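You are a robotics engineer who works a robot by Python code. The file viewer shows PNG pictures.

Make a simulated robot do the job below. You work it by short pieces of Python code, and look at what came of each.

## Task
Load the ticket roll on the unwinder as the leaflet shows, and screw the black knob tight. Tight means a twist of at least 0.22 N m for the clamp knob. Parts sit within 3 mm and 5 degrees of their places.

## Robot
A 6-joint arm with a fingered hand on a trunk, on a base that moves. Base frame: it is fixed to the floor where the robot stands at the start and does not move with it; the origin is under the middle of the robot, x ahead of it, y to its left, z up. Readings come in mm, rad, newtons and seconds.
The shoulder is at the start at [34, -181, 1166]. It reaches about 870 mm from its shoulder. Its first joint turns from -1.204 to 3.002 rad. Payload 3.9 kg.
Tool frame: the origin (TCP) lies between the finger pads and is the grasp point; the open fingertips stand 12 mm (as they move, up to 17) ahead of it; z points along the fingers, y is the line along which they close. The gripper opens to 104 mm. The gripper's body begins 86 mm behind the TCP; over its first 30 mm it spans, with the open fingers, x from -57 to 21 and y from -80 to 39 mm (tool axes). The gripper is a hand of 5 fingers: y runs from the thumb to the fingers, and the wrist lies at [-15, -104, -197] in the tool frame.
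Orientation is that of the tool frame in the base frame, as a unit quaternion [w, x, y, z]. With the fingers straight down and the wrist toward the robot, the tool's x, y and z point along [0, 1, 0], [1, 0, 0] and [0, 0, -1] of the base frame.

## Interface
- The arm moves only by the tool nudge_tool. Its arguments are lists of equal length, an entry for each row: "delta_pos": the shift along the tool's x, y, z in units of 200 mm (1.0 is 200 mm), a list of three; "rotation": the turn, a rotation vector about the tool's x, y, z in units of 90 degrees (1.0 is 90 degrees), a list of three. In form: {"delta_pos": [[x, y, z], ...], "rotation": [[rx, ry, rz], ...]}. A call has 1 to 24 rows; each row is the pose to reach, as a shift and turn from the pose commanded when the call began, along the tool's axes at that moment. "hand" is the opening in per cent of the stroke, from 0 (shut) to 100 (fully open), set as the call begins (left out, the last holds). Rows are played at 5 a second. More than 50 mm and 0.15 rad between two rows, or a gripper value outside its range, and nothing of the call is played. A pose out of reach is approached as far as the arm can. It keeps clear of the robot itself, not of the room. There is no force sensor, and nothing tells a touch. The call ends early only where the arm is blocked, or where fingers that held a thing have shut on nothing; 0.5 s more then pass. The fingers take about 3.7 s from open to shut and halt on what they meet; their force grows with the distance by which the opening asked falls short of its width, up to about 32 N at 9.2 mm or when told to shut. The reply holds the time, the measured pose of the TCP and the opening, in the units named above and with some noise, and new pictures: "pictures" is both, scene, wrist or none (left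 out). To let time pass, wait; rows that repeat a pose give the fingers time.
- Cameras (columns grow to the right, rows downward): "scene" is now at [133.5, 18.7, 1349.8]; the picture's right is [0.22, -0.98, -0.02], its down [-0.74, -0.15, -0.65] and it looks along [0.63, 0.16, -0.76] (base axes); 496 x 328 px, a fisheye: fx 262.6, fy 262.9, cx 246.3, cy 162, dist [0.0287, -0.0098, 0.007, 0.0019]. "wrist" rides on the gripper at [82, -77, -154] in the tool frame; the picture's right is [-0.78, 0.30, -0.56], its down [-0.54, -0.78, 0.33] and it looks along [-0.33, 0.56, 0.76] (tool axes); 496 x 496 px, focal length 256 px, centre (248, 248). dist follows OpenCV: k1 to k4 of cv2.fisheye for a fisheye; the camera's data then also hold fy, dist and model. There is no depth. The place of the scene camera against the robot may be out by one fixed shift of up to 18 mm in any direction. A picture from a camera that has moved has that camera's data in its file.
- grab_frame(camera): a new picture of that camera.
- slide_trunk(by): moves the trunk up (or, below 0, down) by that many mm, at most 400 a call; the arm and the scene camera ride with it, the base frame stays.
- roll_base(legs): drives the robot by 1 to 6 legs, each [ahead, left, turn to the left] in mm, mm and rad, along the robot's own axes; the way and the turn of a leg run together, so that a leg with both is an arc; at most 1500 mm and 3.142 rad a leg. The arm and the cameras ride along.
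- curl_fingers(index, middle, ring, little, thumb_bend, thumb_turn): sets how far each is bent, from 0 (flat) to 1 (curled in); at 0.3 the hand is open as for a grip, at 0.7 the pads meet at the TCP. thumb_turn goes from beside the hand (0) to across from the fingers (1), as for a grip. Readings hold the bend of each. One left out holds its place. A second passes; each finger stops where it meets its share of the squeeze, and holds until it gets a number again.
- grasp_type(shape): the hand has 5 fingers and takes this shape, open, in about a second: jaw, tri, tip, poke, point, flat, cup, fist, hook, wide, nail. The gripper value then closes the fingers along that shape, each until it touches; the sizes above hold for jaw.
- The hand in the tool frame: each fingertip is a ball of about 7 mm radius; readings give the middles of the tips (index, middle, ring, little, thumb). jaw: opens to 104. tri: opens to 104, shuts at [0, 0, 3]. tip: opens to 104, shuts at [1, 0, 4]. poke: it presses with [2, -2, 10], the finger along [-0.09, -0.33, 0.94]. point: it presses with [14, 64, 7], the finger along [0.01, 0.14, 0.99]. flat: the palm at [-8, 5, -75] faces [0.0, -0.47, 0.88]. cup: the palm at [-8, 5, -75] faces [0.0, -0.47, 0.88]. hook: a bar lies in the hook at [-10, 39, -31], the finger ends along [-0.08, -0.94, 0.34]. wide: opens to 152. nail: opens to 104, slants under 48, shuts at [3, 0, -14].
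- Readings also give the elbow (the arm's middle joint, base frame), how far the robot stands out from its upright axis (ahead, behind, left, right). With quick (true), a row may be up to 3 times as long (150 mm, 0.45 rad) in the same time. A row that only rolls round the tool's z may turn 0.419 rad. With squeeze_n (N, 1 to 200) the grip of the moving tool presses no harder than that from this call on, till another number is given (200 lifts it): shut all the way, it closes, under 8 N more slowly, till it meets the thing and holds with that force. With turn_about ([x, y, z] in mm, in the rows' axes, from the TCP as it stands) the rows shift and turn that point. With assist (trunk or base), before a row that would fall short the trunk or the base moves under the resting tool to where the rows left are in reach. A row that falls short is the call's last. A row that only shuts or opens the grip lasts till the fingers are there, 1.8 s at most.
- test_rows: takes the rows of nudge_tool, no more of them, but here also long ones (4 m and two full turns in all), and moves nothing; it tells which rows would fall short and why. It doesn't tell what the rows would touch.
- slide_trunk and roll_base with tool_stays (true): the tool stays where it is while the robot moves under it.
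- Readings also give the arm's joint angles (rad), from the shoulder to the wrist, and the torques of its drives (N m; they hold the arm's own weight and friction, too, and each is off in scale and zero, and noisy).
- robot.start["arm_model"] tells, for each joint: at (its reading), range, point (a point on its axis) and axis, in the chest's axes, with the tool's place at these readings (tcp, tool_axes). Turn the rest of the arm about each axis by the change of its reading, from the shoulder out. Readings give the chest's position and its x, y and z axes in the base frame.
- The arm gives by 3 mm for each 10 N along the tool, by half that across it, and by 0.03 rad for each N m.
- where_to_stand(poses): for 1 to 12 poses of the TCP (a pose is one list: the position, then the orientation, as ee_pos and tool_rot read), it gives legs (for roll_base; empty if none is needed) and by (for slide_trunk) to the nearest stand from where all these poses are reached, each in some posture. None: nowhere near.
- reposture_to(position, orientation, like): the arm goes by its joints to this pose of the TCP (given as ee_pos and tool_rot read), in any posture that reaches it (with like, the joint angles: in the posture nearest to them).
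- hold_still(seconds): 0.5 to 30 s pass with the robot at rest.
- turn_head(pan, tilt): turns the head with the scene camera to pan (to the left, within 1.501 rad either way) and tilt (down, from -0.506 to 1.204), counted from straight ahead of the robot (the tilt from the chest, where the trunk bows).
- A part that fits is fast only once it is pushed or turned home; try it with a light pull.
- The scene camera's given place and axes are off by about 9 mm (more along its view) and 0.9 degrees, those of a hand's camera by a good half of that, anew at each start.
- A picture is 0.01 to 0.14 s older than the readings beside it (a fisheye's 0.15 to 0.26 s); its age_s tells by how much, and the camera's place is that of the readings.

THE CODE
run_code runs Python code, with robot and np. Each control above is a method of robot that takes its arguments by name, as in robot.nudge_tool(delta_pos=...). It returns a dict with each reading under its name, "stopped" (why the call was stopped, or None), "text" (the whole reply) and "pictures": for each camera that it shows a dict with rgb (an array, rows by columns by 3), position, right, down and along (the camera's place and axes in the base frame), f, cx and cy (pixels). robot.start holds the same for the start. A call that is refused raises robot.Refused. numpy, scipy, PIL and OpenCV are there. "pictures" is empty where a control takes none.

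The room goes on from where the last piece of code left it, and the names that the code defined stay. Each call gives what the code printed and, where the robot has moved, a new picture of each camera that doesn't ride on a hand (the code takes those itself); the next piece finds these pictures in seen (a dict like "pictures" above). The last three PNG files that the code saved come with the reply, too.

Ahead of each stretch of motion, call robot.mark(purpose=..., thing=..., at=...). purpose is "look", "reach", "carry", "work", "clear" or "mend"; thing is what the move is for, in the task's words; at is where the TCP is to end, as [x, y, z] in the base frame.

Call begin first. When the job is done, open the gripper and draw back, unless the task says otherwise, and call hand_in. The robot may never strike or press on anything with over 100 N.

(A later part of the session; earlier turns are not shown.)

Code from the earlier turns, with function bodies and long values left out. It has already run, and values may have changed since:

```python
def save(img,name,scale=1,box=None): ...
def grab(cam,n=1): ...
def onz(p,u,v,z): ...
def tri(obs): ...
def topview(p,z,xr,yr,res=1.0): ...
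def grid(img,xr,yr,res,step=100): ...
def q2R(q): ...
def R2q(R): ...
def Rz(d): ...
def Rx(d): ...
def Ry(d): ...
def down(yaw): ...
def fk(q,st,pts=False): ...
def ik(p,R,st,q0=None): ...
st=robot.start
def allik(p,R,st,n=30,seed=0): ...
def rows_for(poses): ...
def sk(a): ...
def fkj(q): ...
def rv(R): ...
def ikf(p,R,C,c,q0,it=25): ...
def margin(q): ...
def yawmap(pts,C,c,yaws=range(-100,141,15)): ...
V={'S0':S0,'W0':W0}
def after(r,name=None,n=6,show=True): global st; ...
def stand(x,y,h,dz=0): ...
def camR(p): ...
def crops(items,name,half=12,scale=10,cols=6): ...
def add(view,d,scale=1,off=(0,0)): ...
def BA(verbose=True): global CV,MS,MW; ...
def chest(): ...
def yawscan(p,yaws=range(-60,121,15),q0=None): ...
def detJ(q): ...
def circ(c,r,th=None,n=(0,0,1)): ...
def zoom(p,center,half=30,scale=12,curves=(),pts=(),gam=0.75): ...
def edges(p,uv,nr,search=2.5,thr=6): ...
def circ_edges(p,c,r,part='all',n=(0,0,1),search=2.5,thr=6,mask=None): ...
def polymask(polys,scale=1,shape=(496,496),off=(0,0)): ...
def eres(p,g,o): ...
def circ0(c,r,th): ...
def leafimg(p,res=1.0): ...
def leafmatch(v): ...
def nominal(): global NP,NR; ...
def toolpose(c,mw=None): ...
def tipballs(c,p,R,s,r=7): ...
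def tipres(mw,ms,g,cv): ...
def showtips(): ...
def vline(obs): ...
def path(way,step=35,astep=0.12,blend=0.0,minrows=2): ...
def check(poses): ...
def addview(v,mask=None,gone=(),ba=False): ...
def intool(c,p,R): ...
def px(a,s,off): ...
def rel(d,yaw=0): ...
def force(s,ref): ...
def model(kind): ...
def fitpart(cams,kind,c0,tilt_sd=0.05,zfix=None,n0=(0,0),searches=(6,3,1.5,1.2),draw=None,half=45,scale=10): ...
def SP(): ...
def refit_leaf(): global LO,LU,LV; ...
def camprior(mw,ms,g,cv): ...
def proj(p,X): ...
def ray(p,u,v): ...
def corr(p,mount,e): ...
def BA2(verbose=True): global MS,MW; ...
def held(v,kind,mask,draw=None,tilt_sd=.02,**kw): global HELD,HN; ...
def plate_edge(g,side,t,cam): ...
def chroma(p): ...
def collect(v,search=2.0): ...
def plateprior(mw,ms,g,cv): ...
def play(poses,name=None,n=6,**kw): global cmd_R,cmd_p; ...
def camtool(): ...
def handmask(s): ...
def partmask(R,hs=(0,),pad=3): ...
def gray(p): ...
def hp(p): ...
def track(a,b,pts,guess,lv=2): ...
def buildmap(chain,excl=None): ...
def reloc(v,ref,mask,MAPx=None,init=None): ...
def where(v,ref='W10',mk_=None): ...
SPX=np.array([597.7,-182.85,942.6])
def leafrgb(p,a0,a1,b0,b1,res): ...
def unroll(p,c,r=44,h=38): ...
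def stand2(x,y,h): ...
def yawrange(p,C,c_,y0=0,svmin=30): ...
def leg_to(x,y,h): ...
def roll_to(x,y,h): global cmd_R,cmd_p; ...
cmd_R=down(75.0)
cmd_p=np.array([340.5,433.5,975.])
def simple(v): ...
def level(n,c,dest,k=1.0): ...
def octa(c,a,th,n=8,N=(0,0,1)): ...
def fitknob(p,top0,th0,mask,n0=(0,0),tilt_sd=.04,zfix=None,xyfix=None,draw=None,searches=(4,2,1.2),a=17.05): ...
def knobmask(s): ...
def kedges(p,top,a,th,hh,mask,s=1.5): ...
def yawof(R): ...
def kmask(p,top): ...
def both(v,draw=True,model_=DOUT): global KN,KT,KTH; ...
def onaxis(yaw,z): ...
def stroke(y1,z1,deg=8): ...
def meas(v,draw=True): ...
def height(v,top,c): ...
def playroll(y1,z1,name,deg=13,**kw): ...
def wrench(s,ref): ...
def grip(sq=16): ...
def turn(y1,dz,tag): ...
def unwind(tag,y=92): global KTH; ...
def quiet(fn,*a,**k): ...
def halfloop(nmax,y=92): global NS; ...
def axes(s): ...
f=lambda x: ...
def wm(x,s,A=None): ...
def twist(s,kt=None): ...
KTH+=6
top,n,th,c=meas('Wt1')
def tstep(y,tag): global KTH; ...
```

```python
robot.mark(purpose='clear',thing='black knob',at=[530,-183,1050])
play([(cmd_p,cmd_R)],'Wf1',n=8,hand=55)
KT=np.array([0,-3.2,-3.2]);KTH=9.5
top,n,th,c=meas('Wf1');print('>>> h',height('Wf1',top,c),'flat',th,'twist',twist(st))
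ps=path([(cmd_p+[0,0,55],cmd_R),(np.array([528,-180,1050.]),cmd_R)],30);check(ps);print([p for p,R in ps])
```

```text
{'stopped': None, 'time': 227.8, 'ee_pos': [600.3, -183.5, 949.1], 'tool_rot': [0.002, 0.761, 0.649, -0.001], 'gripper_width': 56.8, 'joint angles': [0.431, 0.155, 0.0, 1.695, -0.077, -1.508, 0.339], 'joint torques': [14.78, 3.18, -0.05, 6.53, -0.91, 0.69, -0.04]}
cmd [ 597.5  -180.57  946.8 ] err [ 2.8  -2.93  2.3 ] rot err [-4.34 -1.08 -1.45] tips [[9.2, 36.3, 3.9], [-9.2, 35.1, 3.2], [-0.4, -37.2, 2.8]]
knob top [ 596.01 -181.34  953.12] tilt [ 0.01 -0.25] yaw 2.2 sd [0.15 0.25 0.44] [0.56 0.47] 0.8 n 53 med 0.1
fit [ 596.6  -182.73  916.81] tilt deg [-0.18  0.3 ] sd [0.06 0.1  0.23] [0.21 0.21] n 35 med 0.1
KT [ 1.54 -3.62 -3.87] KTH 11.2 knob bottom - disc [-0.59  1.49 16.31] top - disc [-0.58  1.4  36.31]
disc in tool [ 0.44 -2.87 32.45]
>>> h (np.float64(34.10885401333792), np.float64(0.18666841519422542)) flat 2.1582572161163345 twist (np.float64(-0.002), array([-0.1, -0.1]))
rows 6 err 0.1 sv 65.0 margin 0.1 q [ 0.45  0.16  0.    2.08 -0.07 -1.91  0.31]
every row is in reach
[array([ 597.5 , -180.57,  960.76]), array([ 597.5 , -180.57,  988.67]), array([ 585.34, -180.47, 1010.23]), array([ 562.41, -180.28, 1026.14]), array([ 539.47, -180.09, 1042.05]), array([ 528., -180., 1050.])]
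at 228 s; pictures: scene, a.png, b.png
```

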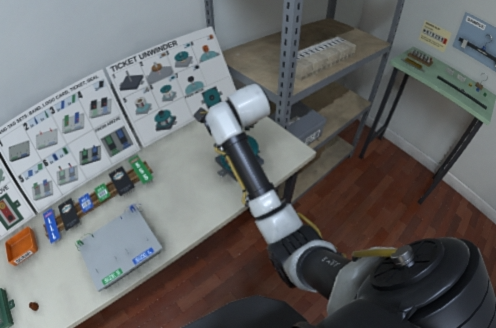

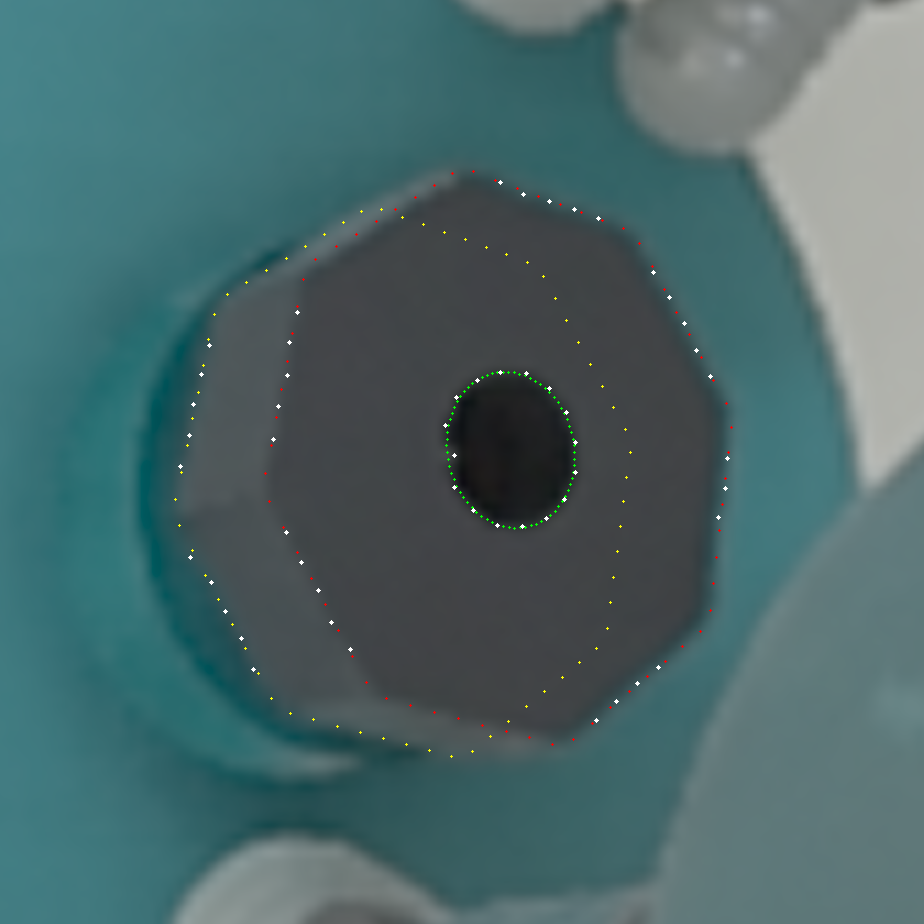

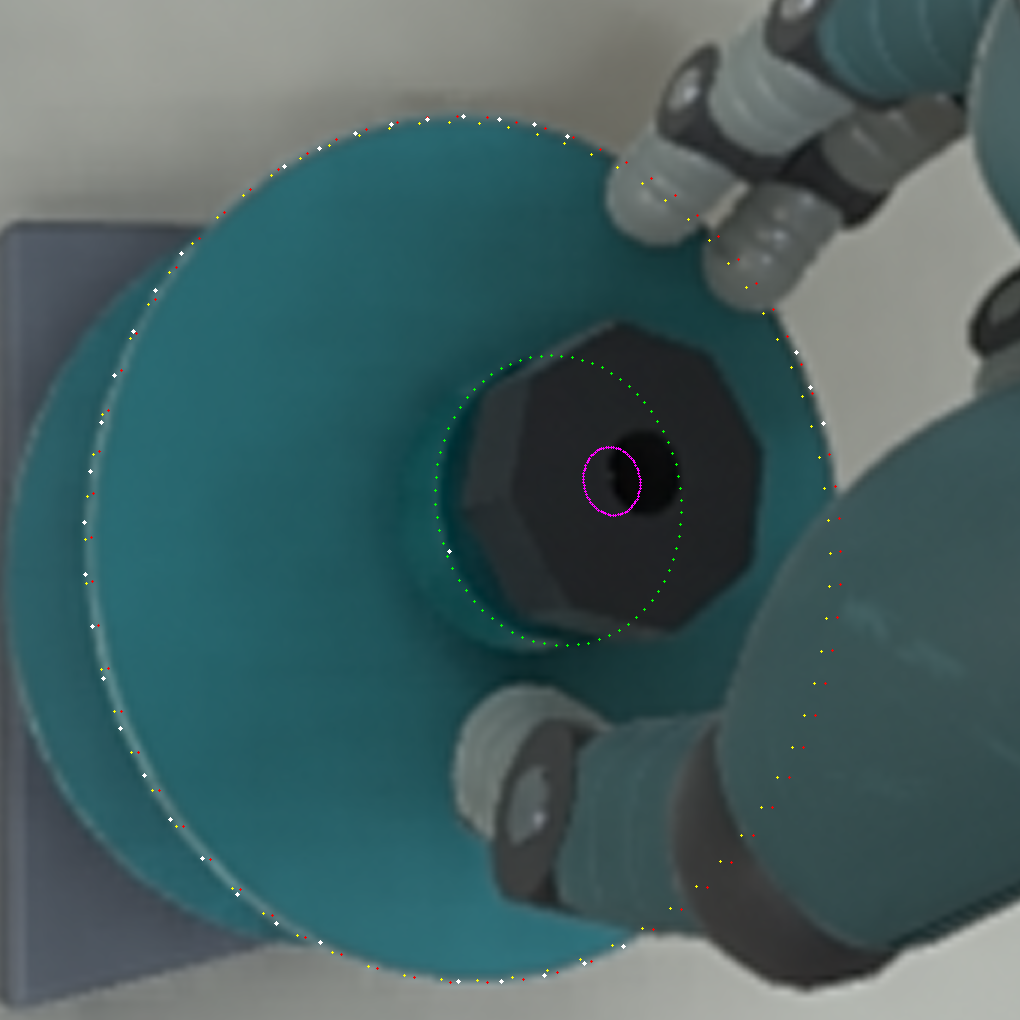

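```python
ps=path([(cmd_p+[0,0,55],cmd_R),(np.array([555,-275,1035.]),down(-18))],32,blend=.4)
if check(ps):
    robot.mark(purpose='clear',thing='black knob',at=[557,-278,1036])
    play(ps,'Wend',n=8,hand=100)
    S=grab('scene',16);save(S['rgb'],'a.png',2);save(zoom(S,np.r_[SPX[:2],905],42,11,gam=.7),'b.png');save(V['Wend']['rgb'],'c.png',2)
```

```text
rows 7 err 0.1 sv 61.0 margin 0.24 q [ 0.38  0.52  0.    1.97  0.2  -1.76  0.58]
every row is in reach
{'stopped': None, 'time': 229.8, 'ee_pos': [556.3, -277.1, 1037.5], 'tool_rot': [0.0, 0.808, 0.589, 0.002], 'gripper_width': 97.5, 'joint angles': [0.387, 0.515, 0.0, 1.977, 0.195, -1.773, 0.579], 'joint torques': [13.12, 6.63, -0.22, 4.93, -1.0, 0.57, -0.11]}
cmd [ 555. -275. 1035.] err [ 1.3 -2.1  2.5] rot err [ 2.35 -3.24  3.16] tips [[8.4, 58.2, 2.2], [-8.1, 58.3, 3.7], [-0.1, -59.8, 0.8]]
at 244 s; pictures: scene, a.png, b.png, c.png
```

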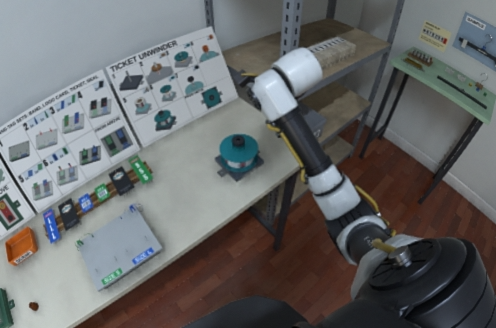

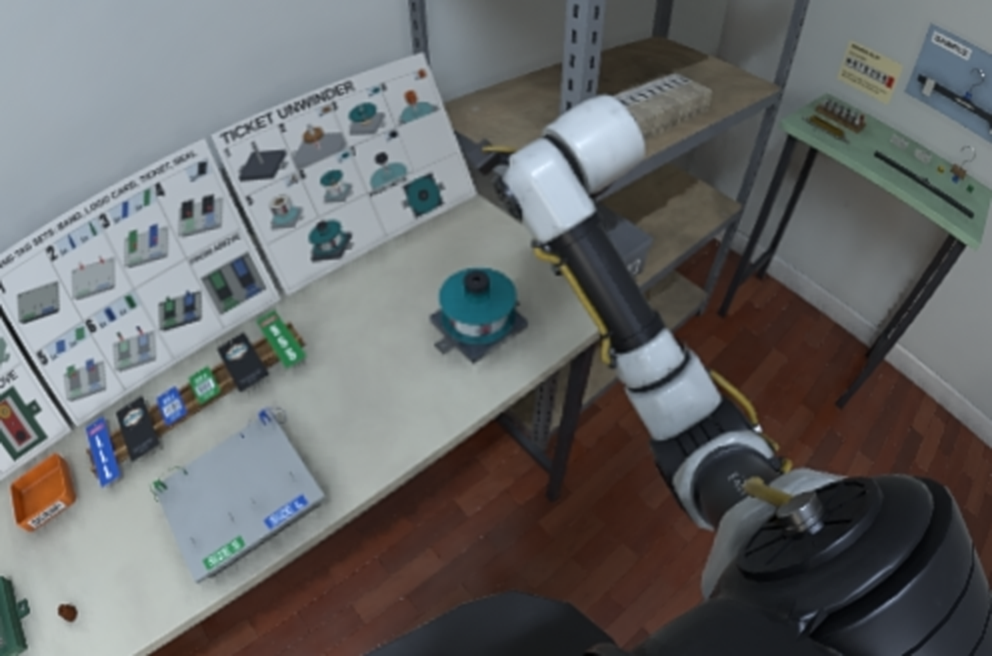

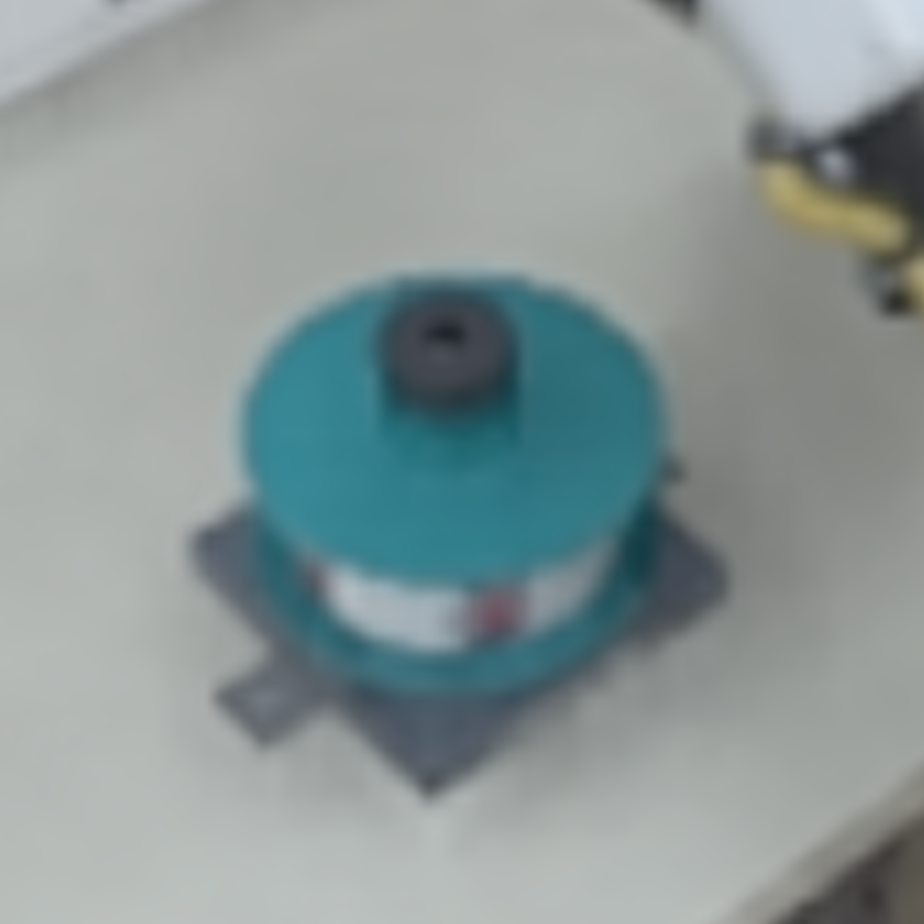

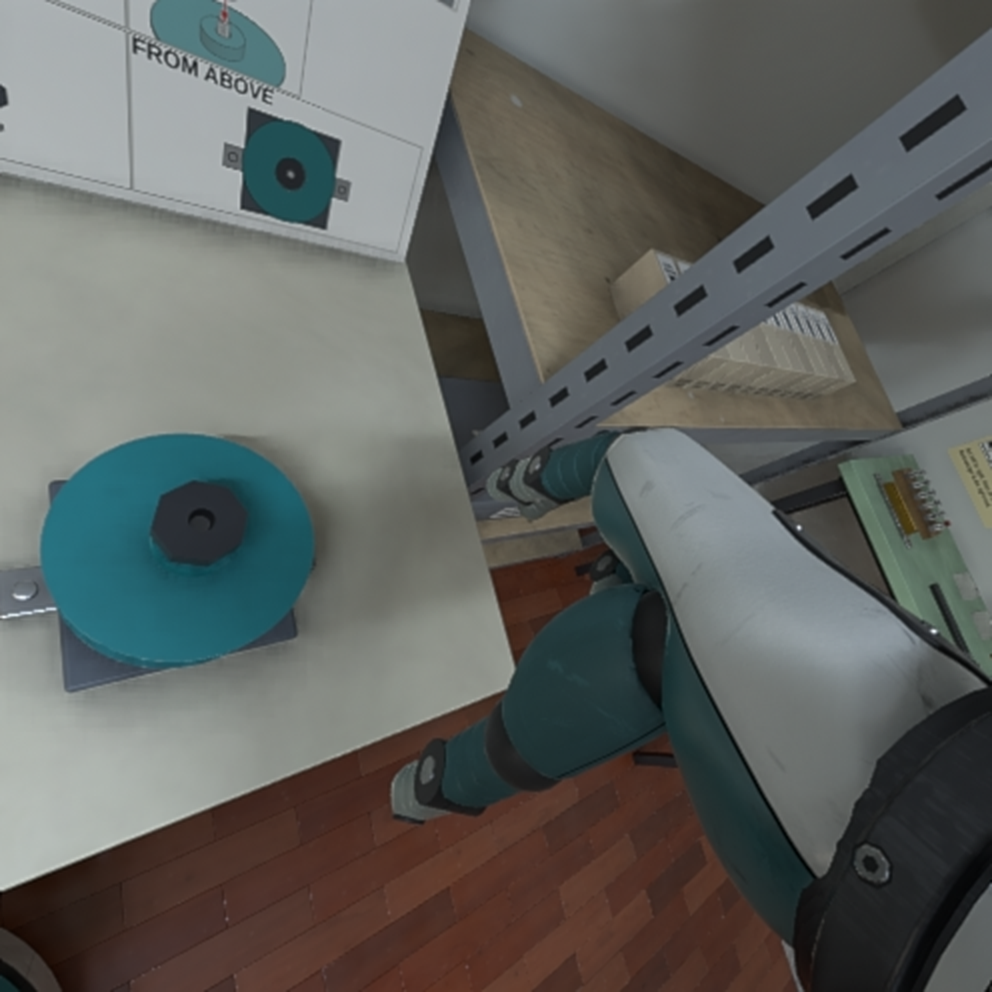

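```python
save(robot.start['pictures']['scene']['rgb'],'a.png',2)
ks=[k for k in V if k.startswith('S')];print(ks)
save(V[ks[0]]['rgb'],'b.png',2)
save(V['S50']['rgb'] if 'S50' in V else V[ks[-10]]['rgb'],'c.png',2)
```

```text
['S0', 'S1', 'S2', 'S3', 'S4', 'S5', 'S7', 'S8', 'S9', 'S10', 'S11', 'S12', 'S13', 'S14', 'S15', 'S16', 'S17', 'S18', 'S19', 'S20', 'S21', 'S22', 'S23', 'S24', 'S25', 'S26', 'S27', 'S28', 'S29', 'S30', 'S31', 'S32', 'S33', 'S34', 'S35', 'S36', 'S37', 'S38', 'S39', 'S41', 'S42', 'S43', 'S44', 'S45', 'S46', 'S47', 'S48', 'S49_0', 'S49_1', 'S49_2', 'S50', 'S51', 'S52', 'Ss2', 'Su2', 'Ss3', 'Su3', 'Ss4', 'Su4', 'Ss5', 'Su5', 'Ss6', 'Su6', 'Ss7a', 'Ss7b', 'Su7', 'Ss8a', 'Ss8b', 'Su8', 'Ss9a', 'Ss9b', 'So9', 'Su9', 'St1', 'St2', 'St3', 'Sf1', 'Send']
at 244 s; pictures: a.png, b.png, c.png
```

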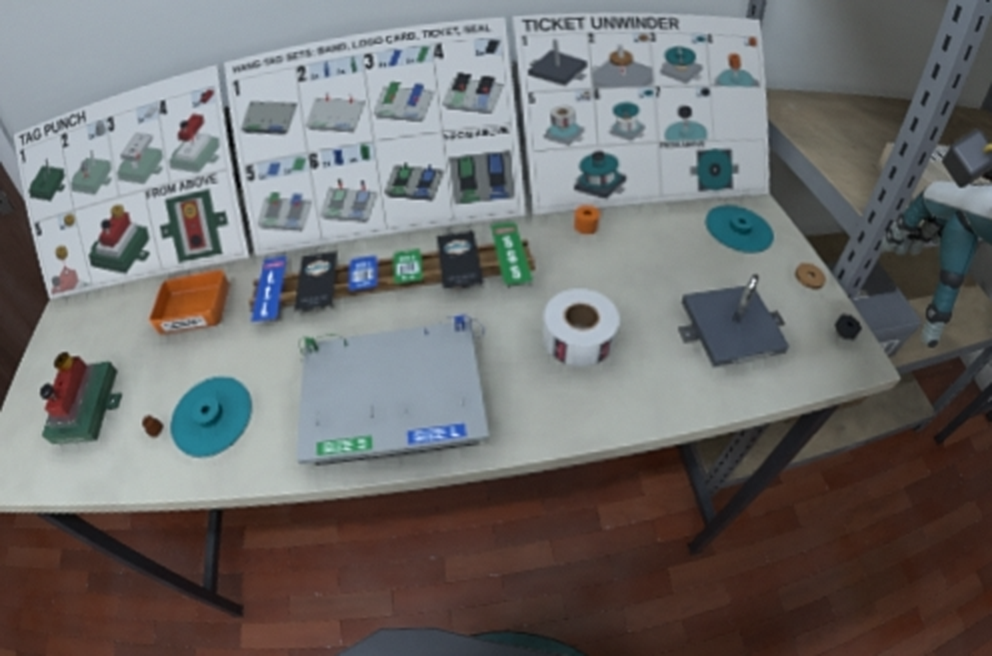

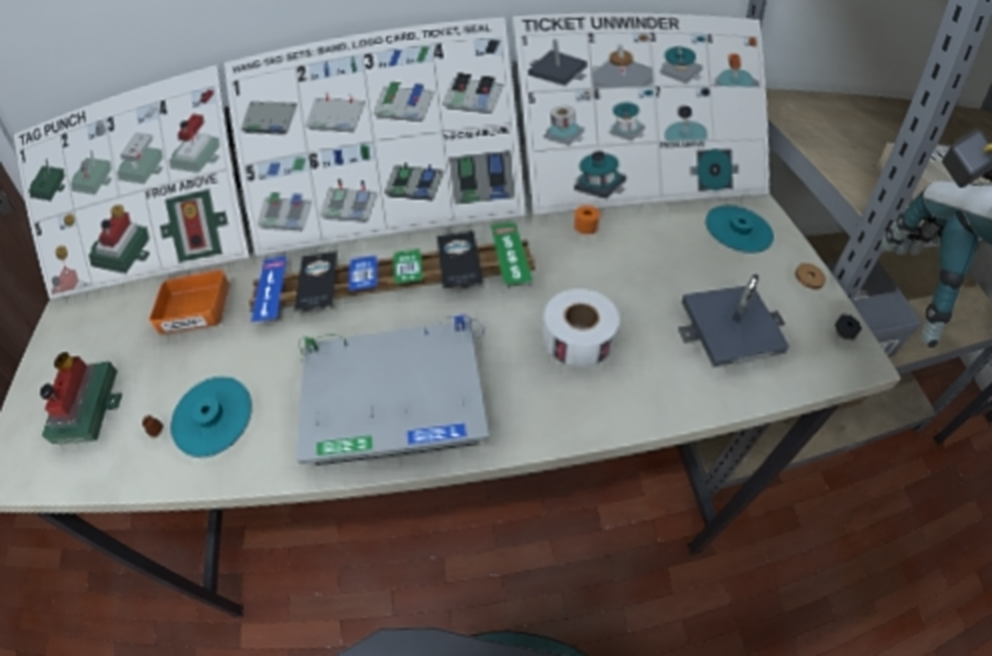

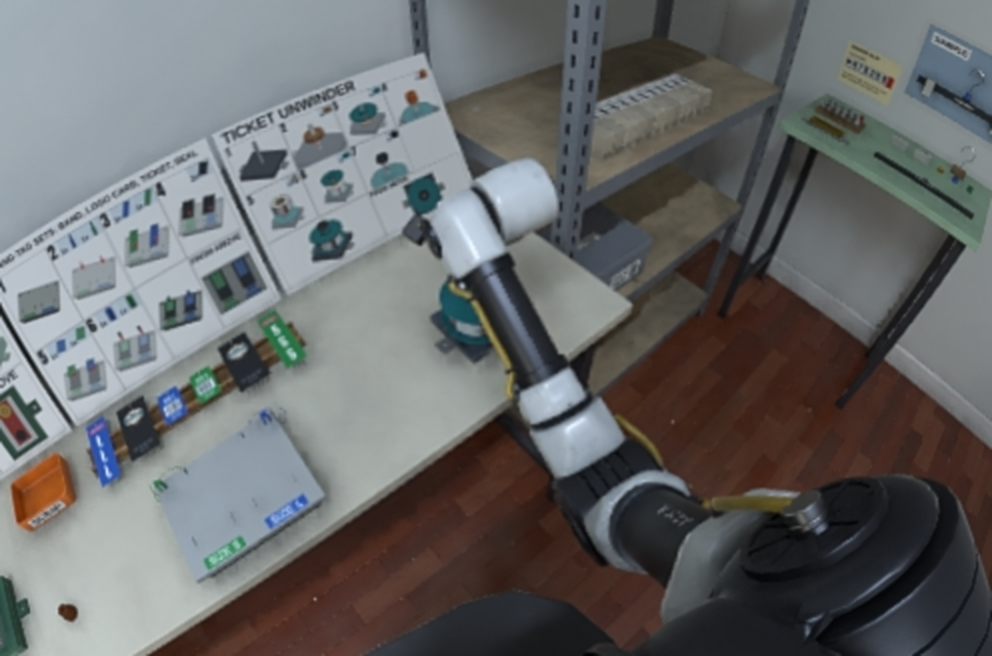

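Request:
hand_in()

```text
Handed in.
```

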